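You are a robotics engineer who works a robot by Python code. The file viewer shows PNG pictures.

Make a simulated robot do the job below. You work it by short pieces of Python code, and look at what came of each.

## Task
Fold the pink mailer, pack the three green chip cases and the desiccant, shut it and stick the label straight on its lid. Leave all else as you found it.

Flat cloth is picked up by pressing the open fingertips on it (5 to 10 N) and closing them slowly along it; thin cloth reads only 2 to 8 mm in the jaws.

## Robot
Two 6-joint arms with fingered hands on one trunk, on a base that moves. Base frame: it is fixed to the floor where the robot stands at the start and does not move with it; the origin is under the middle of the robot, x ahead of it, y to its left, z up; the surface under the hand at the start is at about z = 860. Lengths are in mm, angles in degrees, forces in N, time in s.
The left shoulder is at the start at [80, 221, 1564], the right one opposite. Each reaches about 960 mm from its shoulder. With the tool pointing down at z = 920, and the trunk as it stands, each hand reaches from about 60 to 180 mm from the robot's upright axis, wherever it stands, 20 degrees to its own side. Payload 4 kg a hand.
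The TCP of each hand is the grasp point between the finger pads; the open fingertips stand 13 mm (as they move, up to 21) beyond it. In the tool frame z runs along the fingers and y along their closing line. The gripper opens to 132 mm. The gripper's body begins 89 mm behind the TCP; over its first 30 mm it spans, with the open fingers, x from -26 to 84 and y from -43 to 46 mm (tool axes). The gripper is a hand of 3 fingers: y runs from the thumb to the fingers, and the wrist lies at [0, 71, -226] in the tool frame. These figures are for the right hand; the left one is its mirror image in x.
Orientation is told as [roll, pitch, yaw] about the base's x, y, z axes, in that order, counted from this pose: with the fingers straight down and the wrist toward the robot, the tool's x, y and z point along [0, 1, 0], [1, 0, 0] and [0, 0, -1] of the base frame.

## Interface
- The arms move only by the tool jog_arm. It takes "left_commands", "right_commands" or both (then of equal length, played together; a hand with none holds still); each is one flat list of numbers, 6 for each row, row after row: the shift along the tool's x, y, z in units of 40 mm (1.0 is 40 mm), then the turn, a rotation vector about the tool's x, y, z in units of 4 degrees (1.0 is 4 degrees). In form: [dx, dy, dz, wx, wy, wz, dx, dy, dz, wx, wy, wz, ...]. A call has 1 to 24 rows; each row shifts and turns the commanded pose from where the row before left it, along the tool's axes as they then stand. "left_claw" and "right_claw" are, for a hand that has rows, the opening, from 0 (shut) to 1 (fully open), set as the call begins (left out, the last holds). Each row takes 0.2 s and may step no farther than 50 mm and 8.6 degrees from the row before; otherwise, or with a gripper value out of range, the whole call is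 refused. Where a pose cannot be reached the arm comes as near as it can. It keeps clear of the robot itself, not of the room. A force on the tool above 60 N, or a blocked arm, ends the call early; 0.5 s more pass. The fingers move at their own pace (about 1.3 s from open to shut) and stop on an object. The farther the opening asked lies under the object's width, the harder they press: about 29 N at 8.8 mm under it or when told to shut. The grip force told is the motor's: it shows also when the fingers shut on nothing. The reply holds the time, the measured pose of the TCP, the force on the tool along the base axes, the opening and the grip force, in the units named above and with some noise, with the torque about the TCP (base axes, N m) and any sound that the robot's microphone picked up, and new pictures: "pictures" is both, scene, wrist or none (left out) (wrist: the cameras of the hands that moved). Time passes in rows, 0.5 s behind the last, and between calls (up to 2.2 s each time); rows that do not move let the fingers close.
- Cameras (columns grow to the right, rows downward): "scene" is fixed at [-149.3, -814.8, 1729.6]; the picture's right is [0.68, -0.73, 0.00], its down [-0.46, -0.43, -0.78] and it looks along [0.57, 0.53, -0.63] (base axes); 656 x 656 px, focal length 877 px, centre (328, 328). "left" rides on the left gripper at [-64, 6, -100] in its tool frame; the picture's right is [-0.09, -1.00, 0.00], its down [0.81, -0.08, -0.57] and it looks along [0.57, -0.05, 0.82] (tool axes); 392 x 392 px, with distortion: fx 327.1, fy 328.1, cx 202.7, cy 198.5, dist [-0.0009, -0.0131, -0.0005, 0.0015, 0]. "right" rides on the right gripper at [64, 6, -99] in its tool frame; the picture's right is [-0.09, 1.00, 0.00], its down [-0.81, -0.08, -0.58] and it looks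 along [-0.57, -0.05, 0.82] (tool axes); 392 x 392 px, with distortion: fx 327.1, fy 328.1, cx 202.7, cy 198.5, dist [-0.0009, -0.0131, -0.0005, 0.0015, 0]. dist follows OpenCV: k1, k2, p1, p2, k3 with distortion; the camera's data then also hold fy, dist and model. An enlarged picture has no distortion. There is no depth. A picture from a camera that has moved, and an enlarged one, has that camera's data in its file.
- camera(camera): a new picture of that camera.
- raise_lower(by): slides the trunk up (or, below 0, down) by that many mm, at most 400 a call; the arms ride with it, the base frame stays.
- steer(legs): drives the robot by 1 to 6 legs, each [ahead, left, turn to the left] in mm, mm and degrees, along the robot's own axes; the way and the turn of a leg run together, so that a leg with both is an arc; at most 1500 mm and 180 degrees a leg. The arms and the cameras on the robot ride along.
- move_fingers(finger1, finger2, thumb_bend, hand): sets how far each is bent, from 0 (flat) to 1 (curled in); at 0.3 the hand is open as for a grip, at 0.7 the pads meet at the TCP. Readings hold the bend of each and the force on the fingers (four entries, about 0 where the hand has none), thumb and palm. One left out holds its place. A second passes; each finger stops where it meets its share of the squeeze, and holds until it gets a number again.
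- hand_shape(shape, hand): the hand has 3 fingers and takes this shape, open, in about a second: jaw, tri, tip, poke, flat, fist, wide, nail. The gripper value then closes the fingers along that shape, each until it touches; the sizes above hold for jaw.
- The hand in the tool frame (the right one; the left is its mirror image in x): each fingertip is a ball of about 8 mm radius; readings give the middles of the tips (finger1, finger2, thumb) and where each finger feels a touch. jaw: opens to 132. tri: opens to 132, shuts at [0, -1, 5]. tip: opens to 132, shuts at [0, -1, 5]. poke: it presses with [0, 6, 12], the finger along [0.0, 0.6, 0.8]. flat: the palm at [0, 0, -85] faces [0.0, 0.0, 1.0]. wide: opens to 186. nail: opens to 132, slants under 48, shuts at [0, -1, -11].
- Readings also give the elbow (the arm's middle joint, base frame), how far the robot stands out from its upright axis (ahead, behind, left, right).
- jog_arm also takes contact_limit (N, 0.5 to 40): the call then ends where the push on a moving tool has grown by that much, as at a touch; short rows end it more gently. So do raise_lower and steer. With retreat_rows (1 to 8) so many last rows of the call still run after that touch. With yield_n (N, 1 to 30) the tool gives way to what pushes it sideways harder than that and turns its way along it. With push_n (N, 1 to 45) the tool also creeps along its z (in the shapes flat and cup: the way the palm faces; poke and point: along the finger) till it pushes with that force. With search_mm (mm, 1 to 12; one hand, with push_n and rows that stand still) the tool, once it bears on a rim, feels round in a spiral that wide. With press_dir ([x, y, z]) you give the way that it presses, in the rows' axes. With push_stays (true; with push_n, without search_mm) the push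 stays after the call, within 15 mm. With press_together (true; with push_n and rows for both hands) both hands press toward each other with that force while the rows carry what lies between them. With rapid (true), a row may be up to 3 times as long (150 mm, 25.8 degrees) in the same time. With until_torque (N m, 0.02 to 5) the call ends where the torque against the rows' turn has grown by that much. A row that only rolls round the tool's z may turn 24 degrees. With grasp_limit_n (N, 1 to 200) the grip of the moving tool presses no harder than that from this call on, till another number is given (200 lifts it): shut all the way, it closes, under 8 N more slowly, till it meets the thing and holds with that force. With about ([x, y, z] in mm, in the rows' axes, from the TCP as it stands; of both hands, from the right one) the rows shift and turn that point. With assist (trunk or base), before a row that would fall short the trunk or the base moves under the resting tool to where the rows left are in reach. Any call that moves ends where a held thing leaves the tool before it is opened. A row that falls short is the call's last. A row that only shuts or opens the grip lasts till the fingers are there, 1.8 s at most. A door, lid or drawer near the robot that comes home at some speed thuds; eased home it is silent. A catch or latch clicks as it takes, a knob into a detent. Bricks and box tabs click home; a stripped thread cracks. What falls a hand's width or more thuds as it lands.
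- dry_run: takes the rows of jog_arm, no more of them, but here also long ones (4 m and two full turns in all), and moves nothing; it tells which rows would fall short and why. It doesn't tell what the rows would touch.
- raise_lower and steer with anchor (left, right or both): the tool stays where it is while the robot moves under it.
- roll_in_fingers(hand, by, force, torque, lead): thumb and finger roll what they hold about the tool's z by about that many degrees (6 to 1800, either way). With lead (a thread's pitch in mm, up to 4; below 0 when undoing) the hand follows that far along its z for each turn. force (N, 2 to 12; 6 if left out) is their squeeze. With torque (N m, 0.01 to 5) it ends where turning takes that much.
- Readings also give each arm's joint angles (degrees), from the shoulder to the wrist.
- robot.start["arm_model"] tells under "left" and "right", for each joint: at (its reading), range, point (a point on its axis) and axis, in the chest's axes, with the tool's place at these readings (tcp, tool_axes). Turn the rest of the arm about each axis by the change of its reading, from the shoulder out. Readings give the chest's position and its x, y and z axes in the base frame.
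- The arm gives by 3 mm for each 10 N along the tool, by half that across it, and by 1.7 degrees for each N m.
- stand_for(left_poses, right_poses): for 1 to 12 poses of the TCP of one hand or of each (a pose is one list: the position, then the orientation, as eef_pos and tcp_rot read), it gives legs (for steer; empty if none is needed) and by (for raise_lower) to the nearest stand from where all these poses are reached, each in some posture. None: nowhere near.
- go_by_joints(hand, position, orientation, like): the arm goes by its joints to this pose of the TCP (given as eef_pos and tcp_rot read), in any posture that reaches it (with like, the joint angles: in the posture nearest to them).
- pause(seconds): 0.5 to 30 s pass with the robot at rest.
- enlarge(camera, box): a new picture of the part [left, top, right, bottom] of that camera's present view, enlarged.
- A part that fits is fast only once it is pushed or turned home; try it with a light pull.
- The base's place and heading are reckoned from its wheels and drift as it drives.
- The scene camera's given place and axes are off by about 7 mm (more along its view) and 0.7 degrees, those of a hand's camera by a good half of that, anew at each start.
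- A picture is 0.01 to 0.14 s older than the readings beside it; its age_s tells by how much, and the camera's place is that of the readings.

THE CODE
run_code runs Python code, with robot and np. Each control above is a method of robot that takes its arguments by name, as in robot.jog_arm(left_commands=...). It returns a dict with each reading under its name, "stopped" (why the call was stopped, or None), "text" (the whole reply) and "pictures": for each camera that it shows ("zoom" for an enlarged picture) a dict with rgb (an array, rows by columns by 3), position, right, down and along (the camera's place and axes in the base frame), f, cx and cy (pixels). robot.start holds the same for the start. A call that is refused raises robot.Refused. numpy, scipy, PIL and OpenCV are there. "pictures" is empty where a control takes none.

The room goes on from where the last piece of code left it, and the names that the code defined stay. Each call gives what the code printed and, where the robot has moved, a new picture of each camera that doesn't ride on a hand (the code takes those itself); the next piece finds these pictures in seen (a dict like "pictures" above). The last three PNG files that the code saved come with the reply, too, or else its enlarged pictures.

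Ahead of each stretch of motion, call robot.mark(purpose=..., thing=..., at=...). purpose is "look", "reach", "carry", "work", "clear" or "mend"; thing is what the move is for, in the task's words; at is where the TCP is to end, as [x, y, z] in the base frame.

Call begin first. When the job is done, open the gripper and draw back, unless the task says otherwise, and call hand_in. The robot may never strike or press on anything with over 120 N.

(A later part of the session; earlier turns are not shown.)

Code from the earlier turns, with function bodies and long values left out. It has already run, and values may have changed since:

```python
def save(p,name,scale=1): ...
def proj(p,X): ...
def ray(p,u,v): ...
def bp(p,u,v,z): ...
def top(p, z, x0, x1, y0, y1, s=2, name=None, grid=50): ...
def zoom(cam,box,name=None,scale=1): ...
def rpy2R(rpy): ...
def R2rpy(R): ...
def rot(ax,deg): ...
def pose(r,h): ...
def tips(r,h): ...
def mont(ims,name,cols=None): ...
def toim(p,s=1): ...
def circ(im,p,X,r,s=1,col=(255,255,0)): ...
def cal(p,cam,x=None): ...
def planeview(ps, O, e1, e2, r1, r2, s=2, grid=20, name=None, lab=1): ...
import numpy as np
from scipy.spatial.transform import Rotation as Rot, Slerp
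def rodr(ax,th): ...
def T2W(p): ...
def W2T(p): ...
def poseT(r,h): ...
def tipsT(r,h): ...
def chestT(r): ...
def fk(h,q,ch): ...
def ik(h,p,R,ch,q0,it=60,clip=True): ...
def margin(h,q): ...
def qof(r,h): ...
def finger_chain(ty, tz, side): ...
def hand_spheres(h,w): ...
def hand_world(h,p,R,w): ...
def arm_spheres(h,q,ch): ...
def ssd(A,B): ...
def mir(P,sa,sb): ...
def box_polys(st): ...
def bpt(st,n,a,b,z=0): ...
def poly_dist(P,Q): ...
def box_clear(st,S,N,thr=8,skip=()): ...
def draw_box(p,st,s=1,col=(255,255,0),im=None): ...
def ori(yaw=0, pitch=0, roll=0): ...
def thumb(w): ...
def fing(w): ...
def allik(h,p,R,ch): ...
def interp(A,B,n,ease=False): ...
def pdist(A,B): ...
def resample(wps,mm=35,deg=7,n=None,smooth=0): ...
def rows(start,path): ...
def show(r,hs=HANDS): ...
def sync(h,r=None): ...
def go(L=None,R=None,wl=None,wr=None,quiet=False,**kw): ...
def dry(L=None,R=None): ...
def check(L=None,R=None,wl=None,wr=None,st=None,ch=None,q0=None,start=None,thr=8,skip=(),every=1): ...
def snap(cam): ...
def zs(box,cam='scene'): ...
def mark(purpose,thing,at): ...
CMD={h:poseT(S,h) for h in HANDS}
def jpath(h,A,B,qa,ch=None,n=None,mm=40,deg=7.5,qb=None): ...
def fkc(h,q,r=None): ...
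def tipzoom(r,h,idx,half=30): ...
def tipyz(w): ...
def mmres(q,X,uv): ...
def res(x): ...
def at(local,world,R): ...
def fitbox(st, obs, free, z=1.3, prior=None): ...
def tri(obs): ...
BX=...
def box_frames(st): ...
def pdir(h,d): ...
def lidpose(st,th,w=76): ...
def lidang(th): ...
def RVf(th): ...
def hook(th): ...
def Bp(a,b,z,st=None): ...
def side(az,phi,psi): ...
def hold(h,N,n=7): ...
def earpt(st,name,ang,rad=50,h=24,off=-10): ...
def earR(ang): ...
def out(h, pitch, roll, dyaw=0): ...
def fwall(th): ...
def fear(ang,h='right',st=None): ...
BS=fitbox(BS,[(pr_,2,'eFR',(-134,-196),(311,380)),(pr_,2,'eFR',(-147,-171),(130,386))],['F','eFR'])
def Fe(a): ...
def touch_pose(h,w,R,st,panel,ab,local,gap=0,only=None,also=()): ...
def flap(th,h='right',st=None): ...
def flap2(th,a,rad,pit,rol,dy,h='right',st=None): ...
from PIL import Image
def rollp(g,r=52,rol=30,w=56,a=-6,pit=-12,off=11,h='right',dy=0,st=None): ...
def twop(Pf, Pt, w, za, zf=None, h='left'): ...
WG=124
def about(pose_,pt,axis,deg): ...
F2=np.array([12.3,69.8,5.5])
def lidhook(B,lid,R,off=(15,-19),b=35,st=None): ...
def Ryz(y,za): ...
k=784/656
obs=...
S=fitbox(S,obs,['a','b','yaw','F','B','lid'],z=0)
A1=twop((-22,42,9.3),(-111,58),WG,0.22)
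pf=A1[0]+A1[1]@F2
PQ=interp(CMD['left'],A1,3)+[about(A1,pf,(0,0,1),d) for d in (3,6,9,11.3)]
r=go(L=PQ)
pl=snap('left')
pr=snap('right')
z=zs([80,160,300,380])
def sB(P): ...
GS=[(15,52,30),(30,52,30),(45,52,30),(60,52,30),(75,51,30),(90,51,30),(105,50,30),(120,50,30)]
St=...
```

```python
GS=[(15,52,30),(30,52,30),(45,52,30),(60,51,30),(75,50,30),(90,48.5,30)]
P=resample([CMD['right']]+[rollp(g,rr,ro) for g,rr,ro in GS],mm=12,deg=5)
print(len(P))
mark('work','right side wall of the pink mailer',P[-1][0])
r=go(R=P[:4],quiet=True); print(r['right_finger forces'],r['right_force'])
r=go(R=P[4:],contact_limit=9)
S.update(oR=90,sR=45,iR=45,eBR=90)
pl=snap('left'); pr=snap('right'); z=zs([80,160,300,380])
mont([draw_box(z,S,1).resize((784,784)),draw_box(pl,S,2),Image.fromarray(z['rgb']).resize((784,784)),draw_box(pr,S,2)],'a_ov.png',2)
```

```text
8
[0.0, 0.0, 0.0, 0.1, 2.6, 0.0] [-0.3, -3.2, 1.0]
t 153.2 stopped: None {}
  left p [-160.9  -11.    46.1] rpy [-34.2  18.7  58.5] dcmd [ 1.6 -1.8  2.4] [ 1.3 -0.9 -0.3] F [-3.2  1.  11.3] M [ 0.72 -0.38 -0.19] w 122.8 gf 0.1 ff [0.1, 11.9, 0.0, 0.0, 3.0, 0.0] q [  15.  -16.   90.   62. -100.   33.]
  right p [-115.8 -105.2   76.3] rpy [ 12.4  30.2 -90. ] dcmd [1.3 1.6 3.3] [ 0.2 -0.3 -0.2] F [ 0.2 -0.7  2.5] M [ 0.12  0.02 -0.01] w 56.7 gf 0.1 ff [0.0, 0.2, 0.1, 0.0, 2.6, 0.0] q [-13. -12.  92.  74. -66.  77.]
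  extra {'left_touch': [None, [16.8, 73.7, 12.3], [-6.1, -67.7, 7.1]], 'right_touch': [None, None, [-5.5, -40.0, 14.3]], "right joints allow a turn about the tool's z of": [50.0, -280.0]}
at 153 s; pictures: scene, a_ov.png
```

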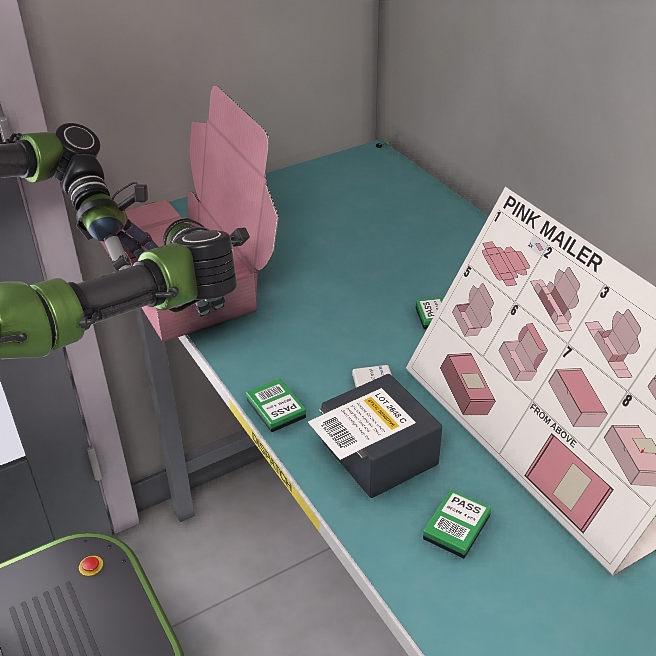

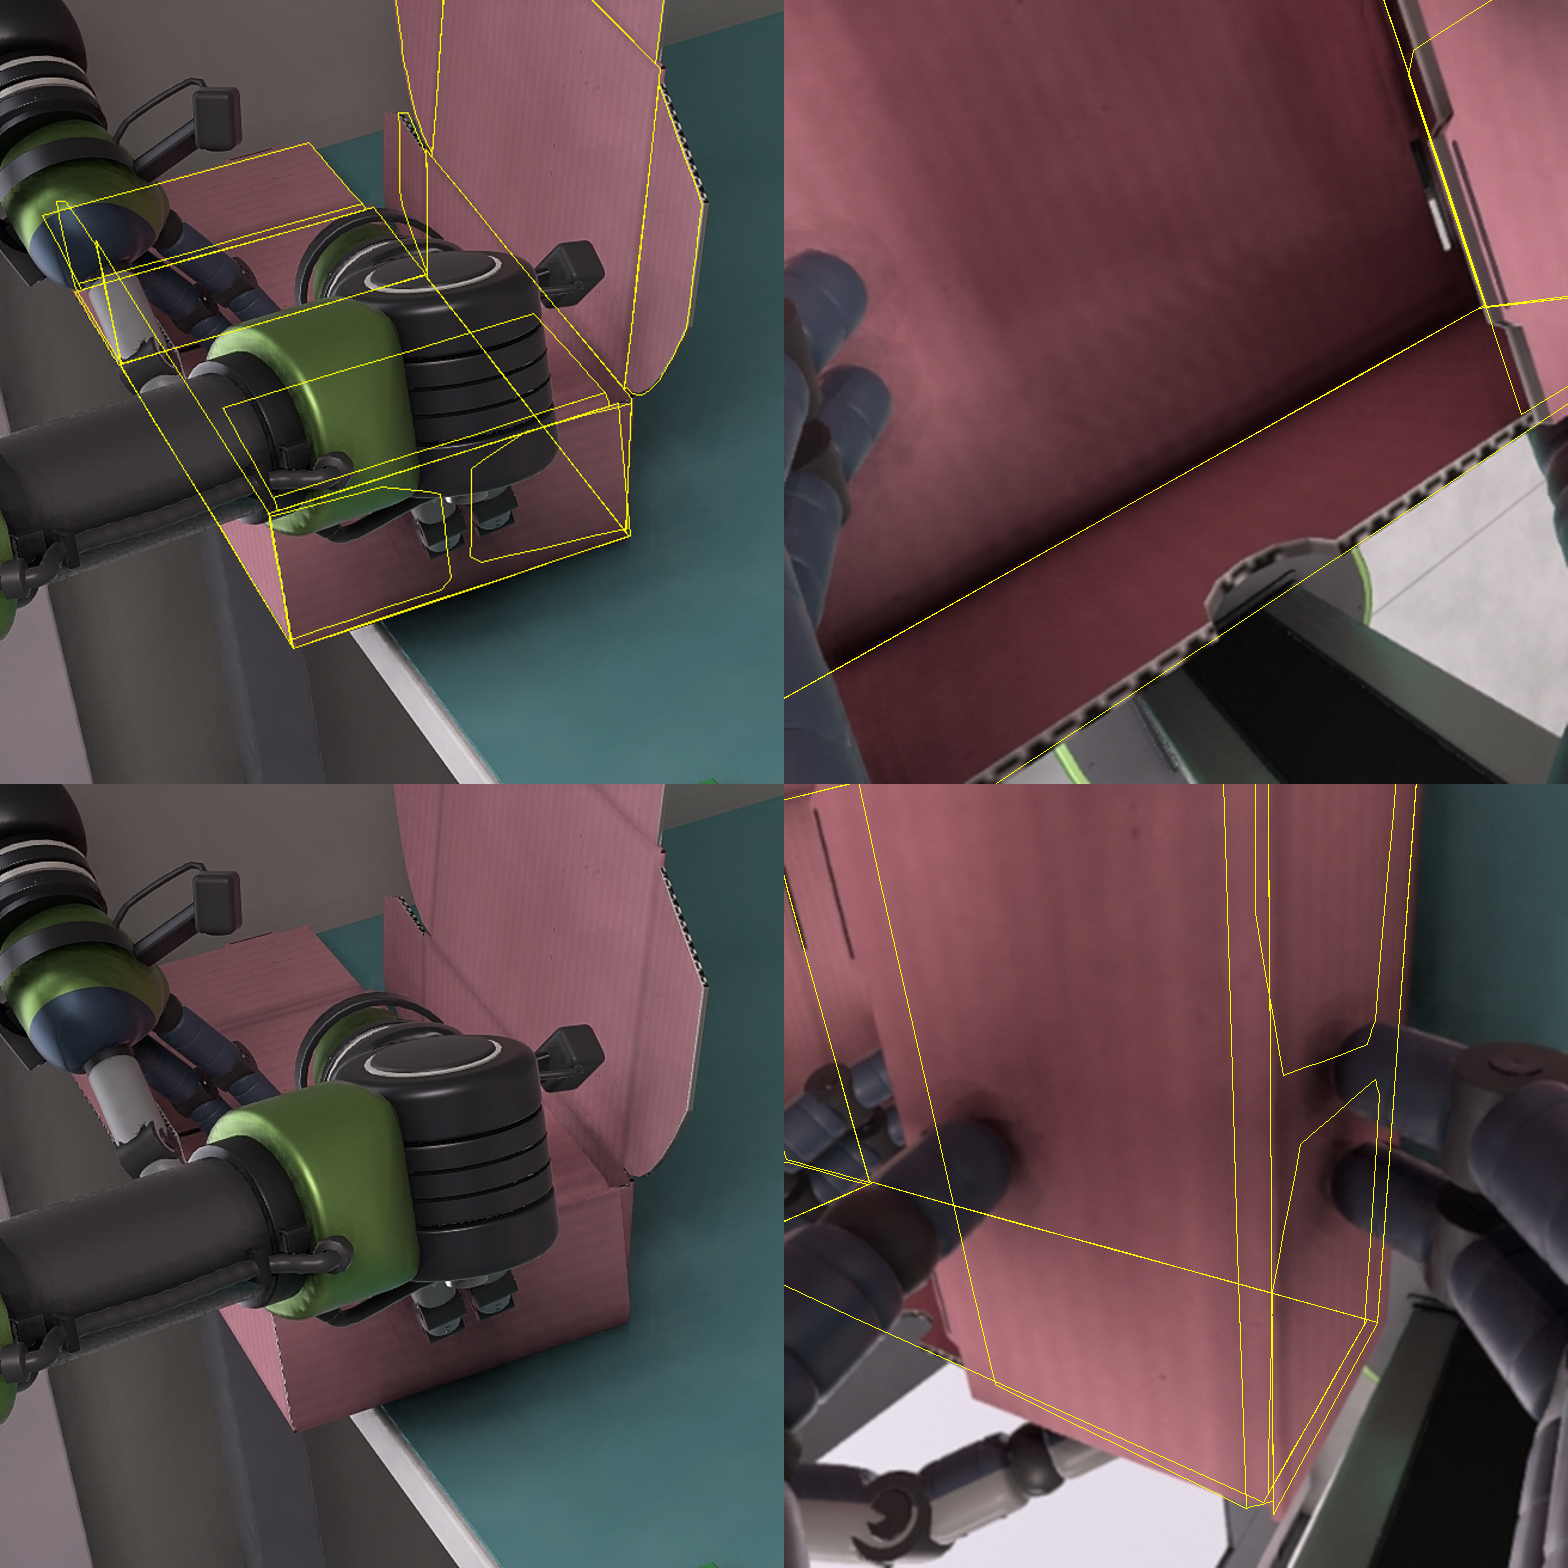

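```python
P=resample([CMD['right']]+[rollp(g,rr,ro) for g,rr,ro in [(105,48.5,30),(115,49,29),(126,50,26)]],mm=9,deg=4)
print(len(P), sB(P[-1][0]+P[-1][1]@thumb(56)),sB(P[-1][0]+P[-1][1]@[-12,36,5]))
r=go(R=P,contact_limit=9)
S.update(oR=90,sR=62,iR=62,eBR=90)
pl=snap('left'); pr=snap('right'); z=zs([80,160,300,380])
mont([draw_box(z,S,1).resize((784,784)),draw_box(pl,S,2),Image.fromarray(pl['rgb']).resize((784,784)),draw_box(pr,S,2)],'a_ov.png',2)
print([sB(t) for t in tipsT(r,'right')])
```

```text
4 [ -6.  -48.9  56.5] [-15.   15.3  21.5]
t 155.1 stopped: None {}
  left p [-161.1  -10.9   46.2] rpy [-34.3  18.7  58.4] dcmd [ 1.4 -1.7  2.5] [ 1.2 -1.  -0.4] F [-3.4  0.  11.1] M [ 0.73 -0.44 -0.23] w 122.9 gf 0.3 ff [0.0, 11.7, 0.0, 0.0, 3.2, 0.1] q [  15.  -16.   90.   62. -100.   33.]
  right p [-116.2 -106.7   47.4] rpy [ 12.1  26.5 -90. ] dcmd [1.  2.6 3.5] [ 0.5 -0.1  0. ] F [-0.8  0.2  4.2] M [ 0.11 -0.01  0.  ] w 55.2 gf 0.1 ff [0.0, 0.0, 0.1, 0.0, 3.1, 0.0] q [-14. -11.  88.  71. -63.  76.]
  extra {'left_touch': [None, [15.9, 74.0, 11.2], [-5.7, -69.6, 6.3]], 'right_touch': [None, None, [-0.6, -30.7, 8.1]], "right joints allow a turn about the tool's z of": [50.0, -280.0]}
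[array([ 8.8, 13.9, 29.6]), array([-14. ,  12.5,  24.4]), array([ -4.9, -51.3,  60. ])]
at 155 s; pictures: scene, a_ov.png
```

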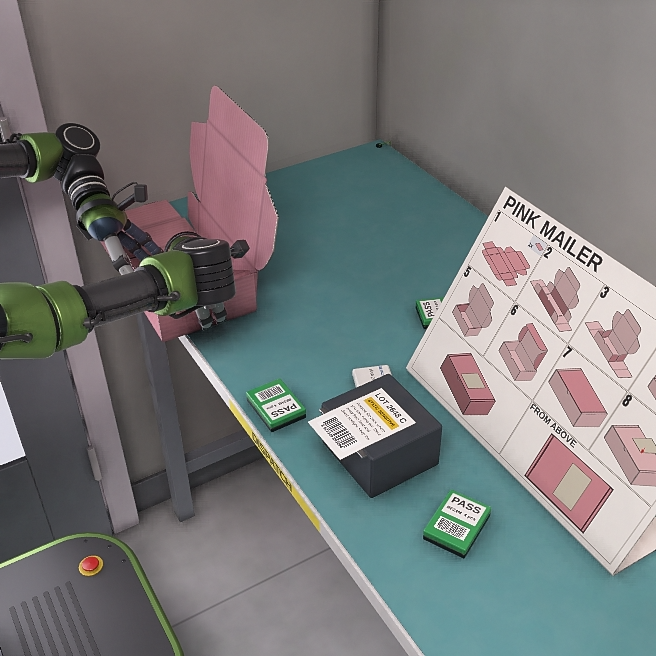

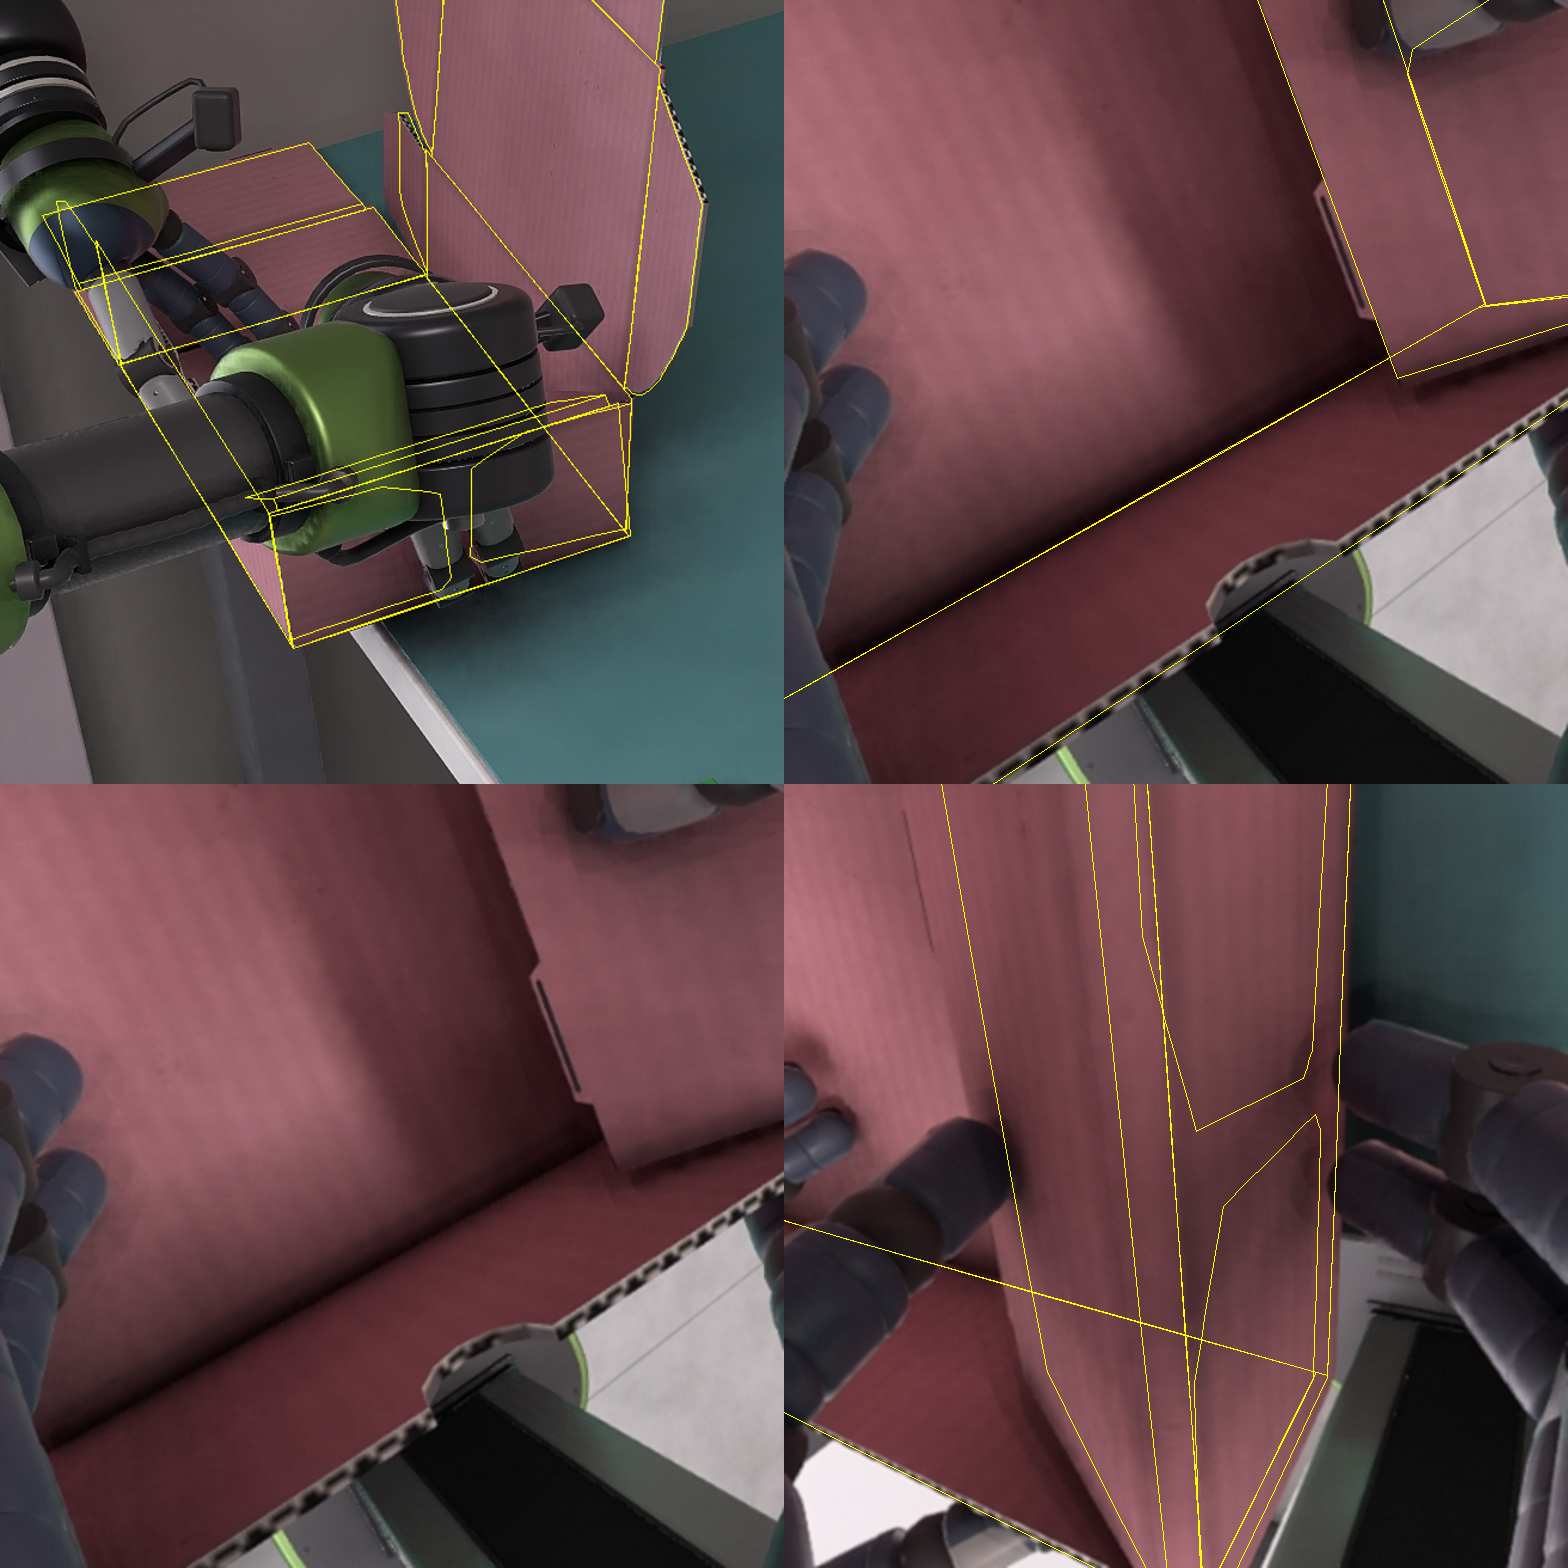

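```python
sync('right')
Rp=out('right',-12,3,0)
Pp=(Bp(-4,-123.5+3.2,31),Rp)
P=interp(CMD['right'],Pp,4)
r=go(R=P+[Pp]*2,wr=0,grasp_limit_n=7.5)
print([sB(t) for t in tipsT(r,'right')])
print([l for l in r['text'].split('\n') if 'sound' in l or 'click' in l])
S.update(oR=90,sR=88,iR=88,eBR=90)
pl=snap('left'); pr=snap('right'); z=zs([80,160,300,380])
mont([draw_box(z,S,1).resize((784,784)),draw_box(pl,S,2),Image.fromarray(pl['rgb']).resize((784,784)),Image.fromarray(pr['rgb']).resize((784,784))],'a_ov.png',2)
```

```text
t 156.9 stopped: None {}
  left p [-161.   -10.7   46.1] rpy [-34.2  18.6  58.4] dcmd [ 1.5 -1.5  2.4] [ 1.3 -1.  -0.4] F [-3.2  1.6 10.8] M [ 0.68 -0.42 -0.2 ] w 122.9 gf 0.9 ff [0.0, 12.2, 0.1, 0.1, 3.5, 0.0] q [  15.  -16.   90.   62. -100.   33.]
  right p [-116.5 -121.7   29.2] rpy [ 11.9   2.7 -90. ] dcmd [-0.3 -1.3 -1.8] [-0.3  0.1  0.1] F [0.5 1.7 1.6] M [ 0.04 -0.01 -0.03] w 35.4 gf 0.0 ff [0.0, 0.1, 0.0, 0.0, 1.8, 0.1] q [-26.  -8.  92.  39. -59.  98.]
  extra {'left_mean force': [-3.04, 0.83, 11.69], 'left_touch': [None, [15.7, 73.5, 12.5], [-5.6, -68.7, 6.2]], 'right_mean force': [0.4, 1.1, 2.17], 'right_touch': [None, None, [-1.0, -33.4, 7.4]], "right joints allow a turn about the tool's z of": [50.0, -300.0]}
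[array([ 9. , 10.4, 26.5]), array([-14.9,  10.5,  21. ]), array([ -5.5, -41.9,  27.9])]
[]
at 157 s; pictures: scene, a_ov.png
```

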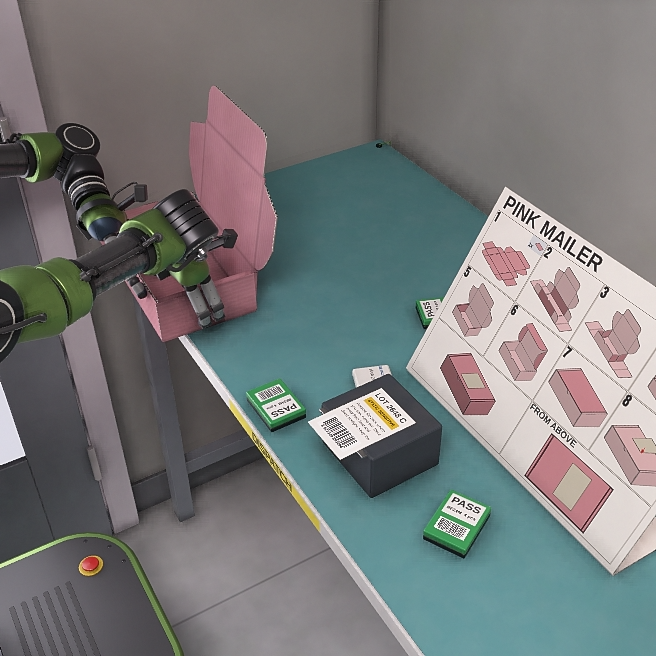

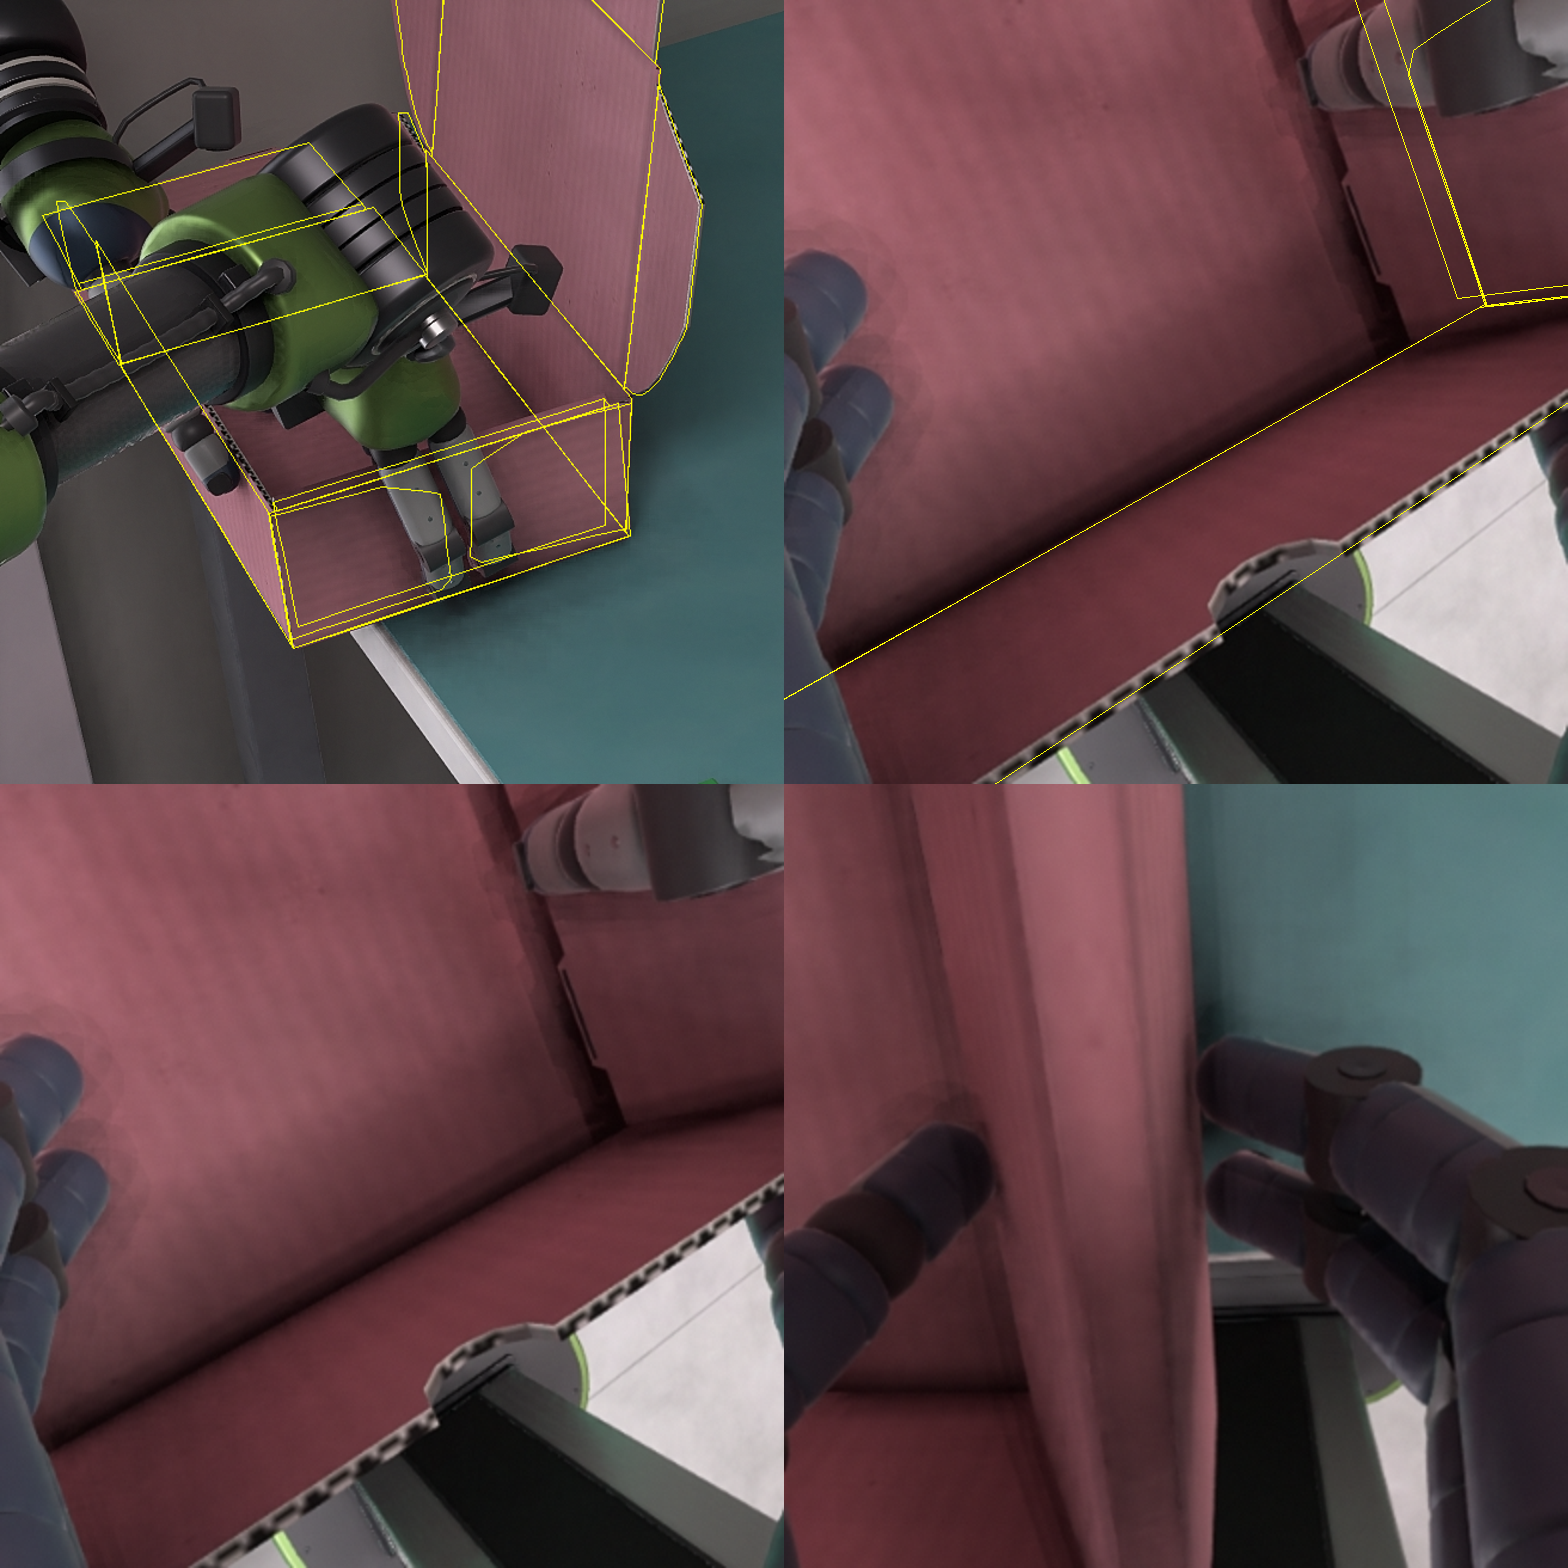

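```python
def snd(r): 
    s={k:v for k,v in r.items() if ('sound' in k or 'hear' in k or 'mic' in k)}
    return s
r=go(R=[CMD['right']]*6,wr=0,grasp_limit_n=24)
print([sB(t) for t in tipsT(r,'right')],snd(r))
pl=snap('left'); pr=snap('right'); z=zs([80,160,300,380])
mont([draw_box(z,S,1).resize((784,784)),draw_box(pl,S,2),Image.fromarray(pl['rgb']).resize((784,784)),Image.fromarray(pr['rgb']).resize((784,784))],'a_ov.png',2)
```

```text
t 158.4 stopped: None {}
  left p [-160.6  -10.6   46.2] rpy [-34.   18.6  58.7] dcmd [ 1.9 -1.4  2.5] [ 1.4 -0.8 -0.2] F [-4.4  3.1 12.7] M [ 0.76 -0.33 -0.11] w 122.9 gf 0.6 ff [0.0, 12.2, 0.0, 0.1, 3.0, 0.1] q [  15.  -16.   91.   62. -100.   33.]
  right p [-115.6 -124.9   27.8] rpy [ 11.8   2.3 -90.1] dcmd [ 0.5 -4.5 -3.2] [-0.7  0.2 -0. ] F [ 4.1 -9.1 -0.1] M [-0.18 -0.04 -0.06] w 14.4 gf 23.8 ff [12.0, 10.6, 0.1, 0.0, 13.1, 0.0] q [-26.  -8.  92.  39. -59.  98.]
  extra {'left_mean force': [-3.2, 3.1, 11.95], 'left_touch': [None, [15.7, 77.2, 10.7], [-6.0, -68.4, 5.8]], 'right_mean force': [0.78, -6.48, 0.64], 'right_touch': [[12.1, -3.1, 3.7], [-11.6, -3.2, 3.8], [0.4, -17.3, 3.0]], "right joints allow a turn about the tool's z of": [50.0, -300.0]}
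[array([ 9.4,  2.2, 26.4]), array([-13.5,   2.6,  21.4]), array([ -3.6, -21.6,  26.3])] {}
at 158 s; pictures: scene, a_ov.png
```

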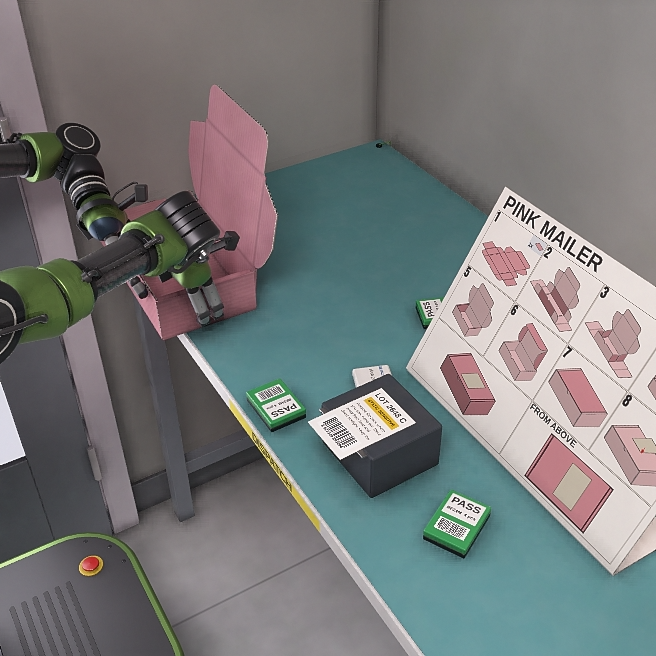

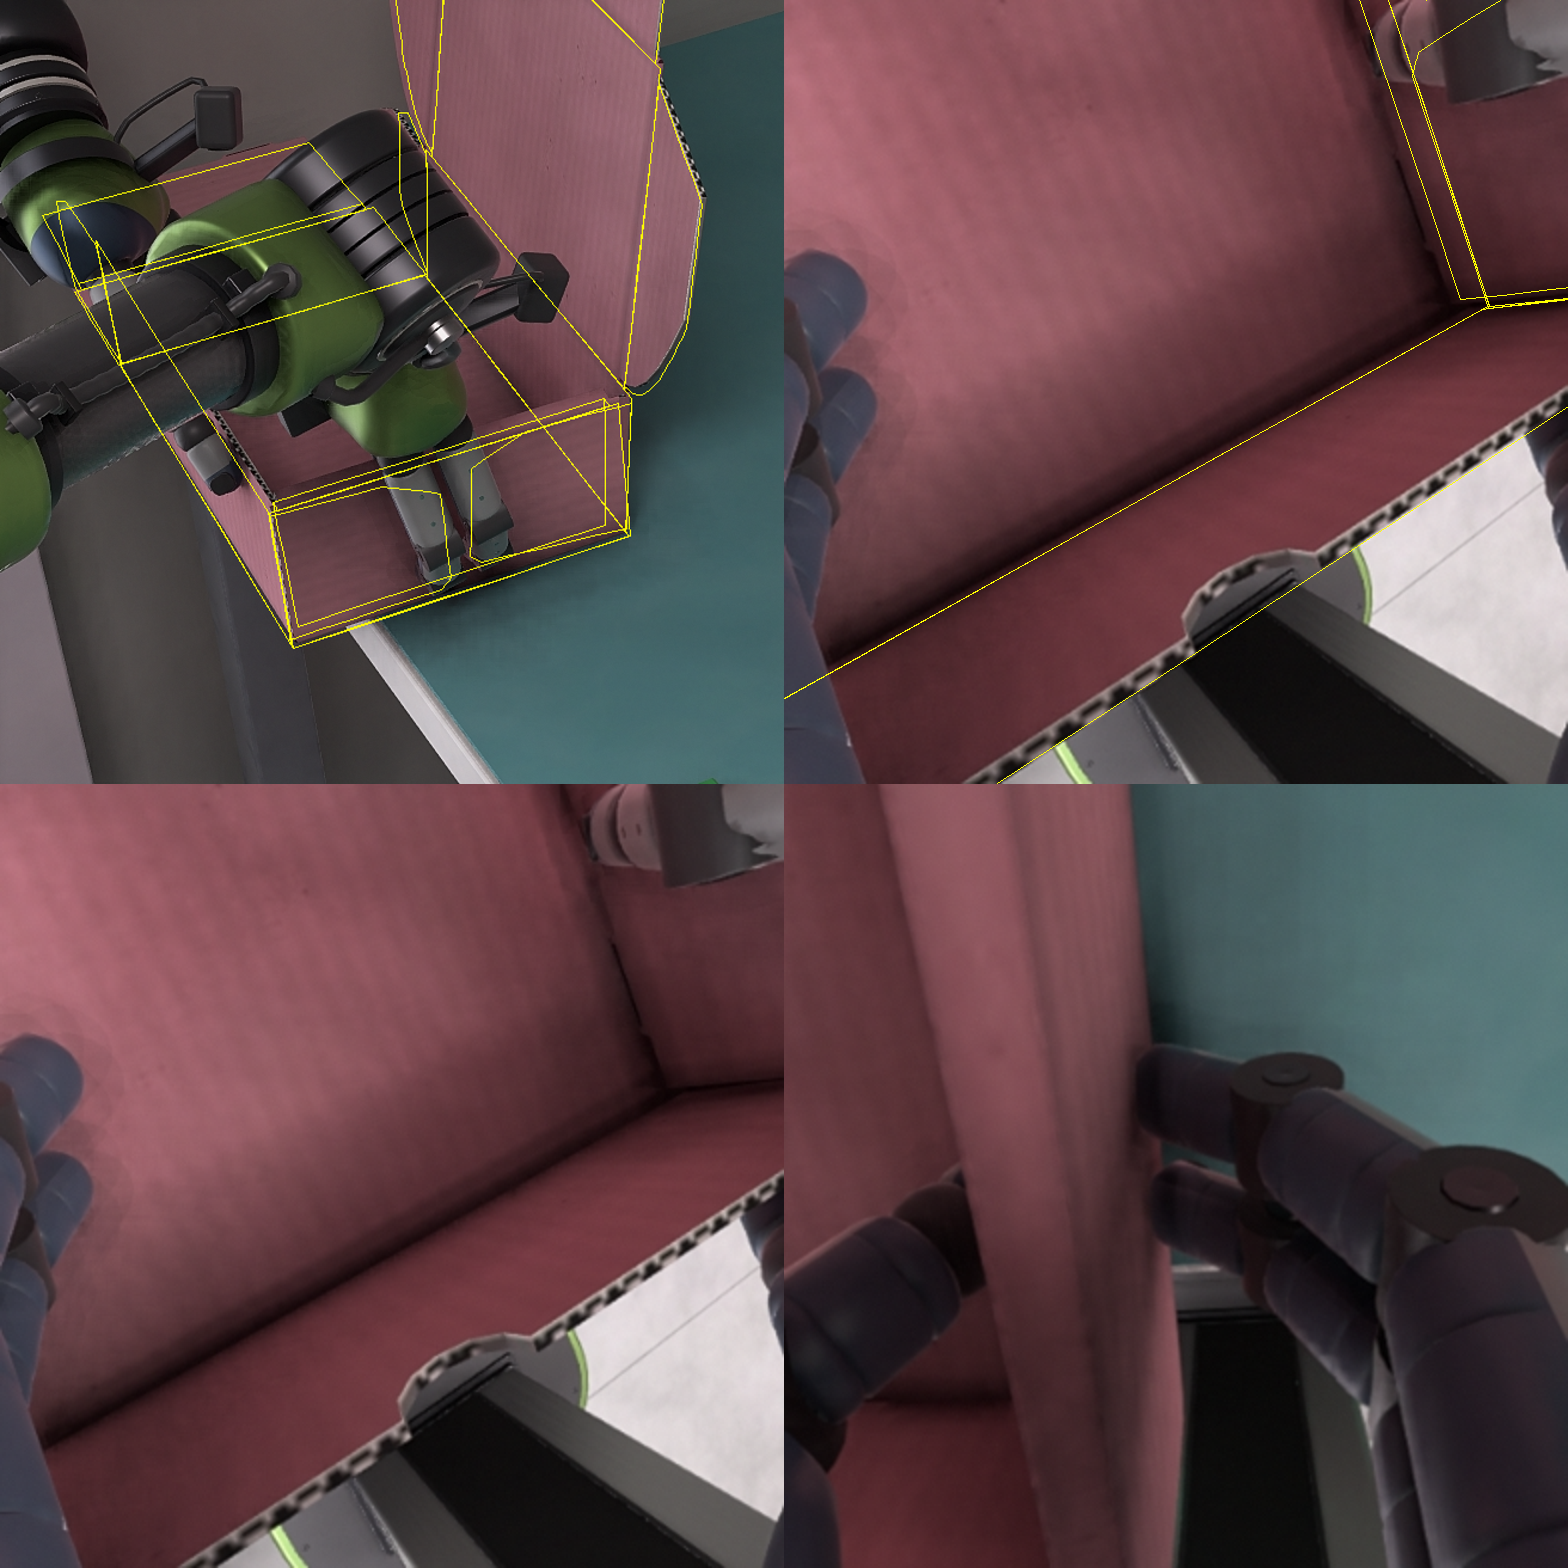

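```python
P0_=CMD['right']
P=[(P0_[0]+[0,-d,dz],P0_[1]) for d,dz in ((2.5,0.5),(5,1),(7,1.5))]
r=go(R=P+[P[-1]]*3,wr=0,grasp_limit_n=200)
print([sB(t) for t in tipsT(r,'right')],snd(r)); print([k for k in r.keys() if k not in ('text',)][:6])
pl=snap('left'); pr=snap('right'); z=zs([80,160,300,380])
mont([draw_box(z,S,1).resize((784,784)),draw_box(pl,S,2),Image.fromarray(pl['rgb']).resize((784,784)),Image.fromarray(pr['rgb']).resize((784,784))],'a_ov.png',2)
```

```text
t 159.7 stopped: None {}
  left p [-161.4   -8.5   45.7] rpy [-34.1  18.6  58.6] dcmd [1.1 0.7 2. ] [ 1.4 -0.9 -0.2] F [-4.3  2.3 13.4] M [ 0.79 -0.41 -0.13] w 122.8 gf 0.9 ff [0.1, 13.6, 0.0, 0.0, 3.3, 0.1] q [  15.  -16.   91.   62. -100.   33.]
  right p [-115.4 -127.3   28.3] rpy [ 11.7   2.2 -90. ] dcmd [ 0.8  0.1 -4.2] [-0.8  0.3  0.1] F [ 2.9  2.3 -1.4] M [-0.14 -0.01 -0.05] w 14.4 gf 28.9 ff [10.3, 9.8, 0.0, 0.0, 21.8, 0.1] q [-25.  -9.  92.  39. -60.  98.]
  extra {'left_mean force': [-3.27, 2.53, 14.24], 'left_touch': [None, [15.8, 75.9, 12.3], [-5.3, -68.2, 5.5]], 'right_mean force': [3.67, 0.07, -1.92], 'right_touch': [[12.5, -6.2, 3.5], [-11.3, -6.3, 2.6], [0.4, -18.4, 2.3]], "right joints allow a turn about the tool's z of": [50.0, -300.0]}
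[array([ 9.2,  2.2, 27.7]), array([-13.9,   3.4,  23. ]), array([ -4. , -20.7,  27.1])] {}
['stopped', 'time', 'left_eef_pos', 'left_tcp_rot', 'left_force', 'left_mean force']
at 160 s; pictures: scene, a_ov.png
```

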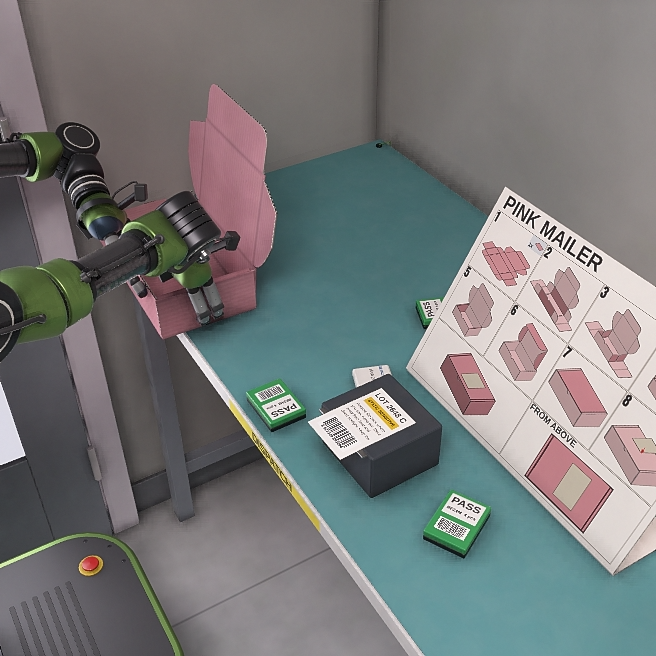

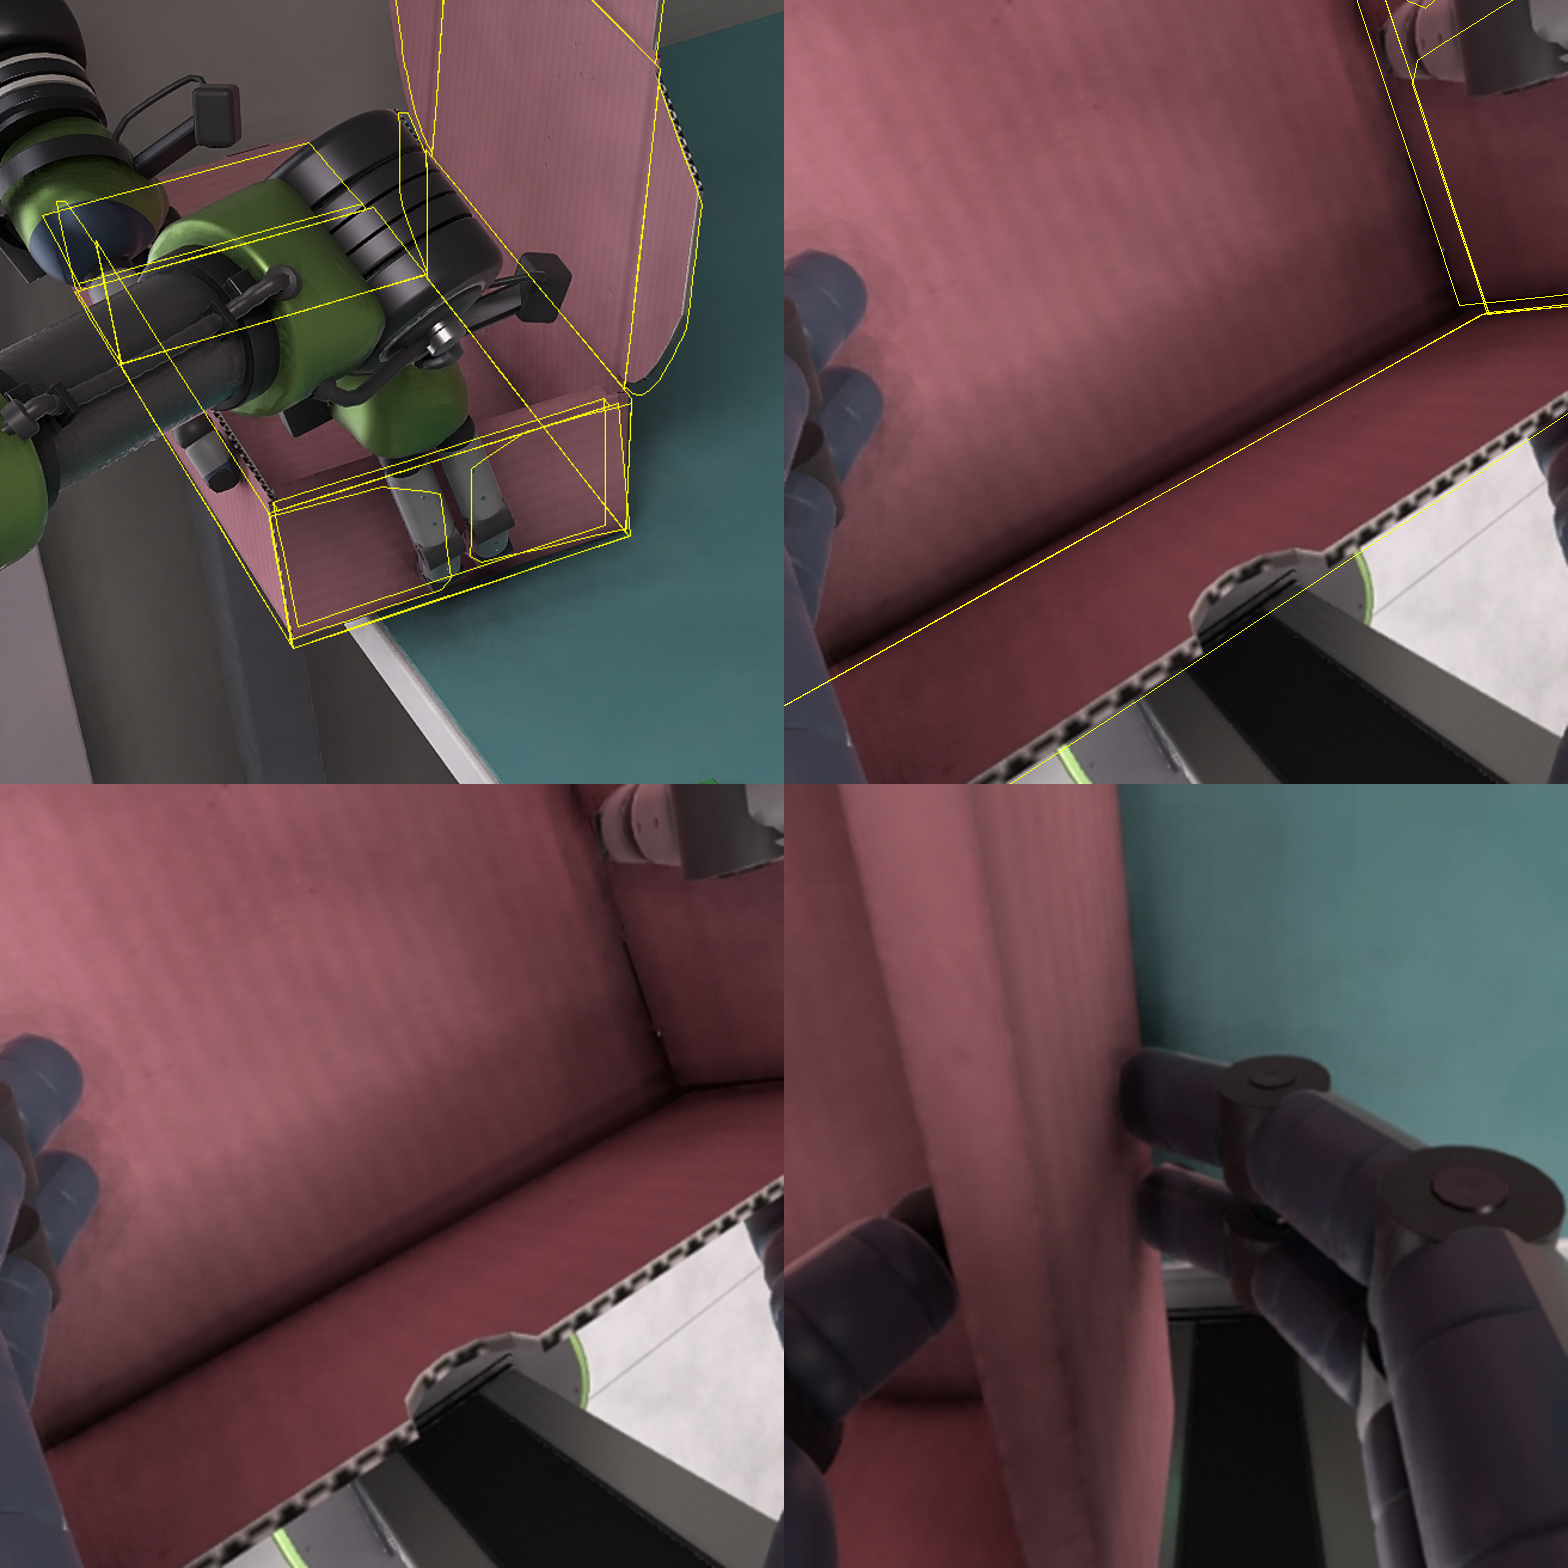

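```python
z1=zs([285,65,365,160],'left'); z2=zs([225,255,275,305]); z3=zs([135,280,195,345])
mont([Image.fromarray(z1['rgb']).resize((784,784),Image.BICUBIC),Image.fromarray(z2['rgb']).resize((784,784)),Image.fromarray(z3['rgb']).resize((784,784))],'a_raw.png',3)
print(z1['rgb'].shape, r['text'][-400:])
```

```text
(392, 392, 3) -25.2, -8.7, 0.0, 92.3, 39.1, -59.9, 97.9]
right_elbow: [96.3, -47.1, 1183.9]
right joints allow a turn about the tool's z of: [50.0, -300.0]
trunk travel left (down, up): [-811.0, 29.0]
robot x, y, heading: [100.6, 188.2, -16.4]
stands out: [475.0, 290.0, 341.0, 316.0]
chest position: [102.2, 188.5, 1557.9]
chest axes: [[0.9598, -0.2808, -0.0004], [0.2808, 0.9598, -0.0003], [0.0005, 0.0002, 1.0]]
at 160 s; pictures: none, as the robot has not moved
```

```python
Image.fromarray(z1['rgb']).resize((784,784),Image.BICUBIC).save('b1.png'); Image.fromarray(z2['rgb']).save('b2.png'); Image.fromarray(z3['rgb']).save('b3.png')
```

```text
at 160 s; pictures: b1.png, b2.png, b3.png
```

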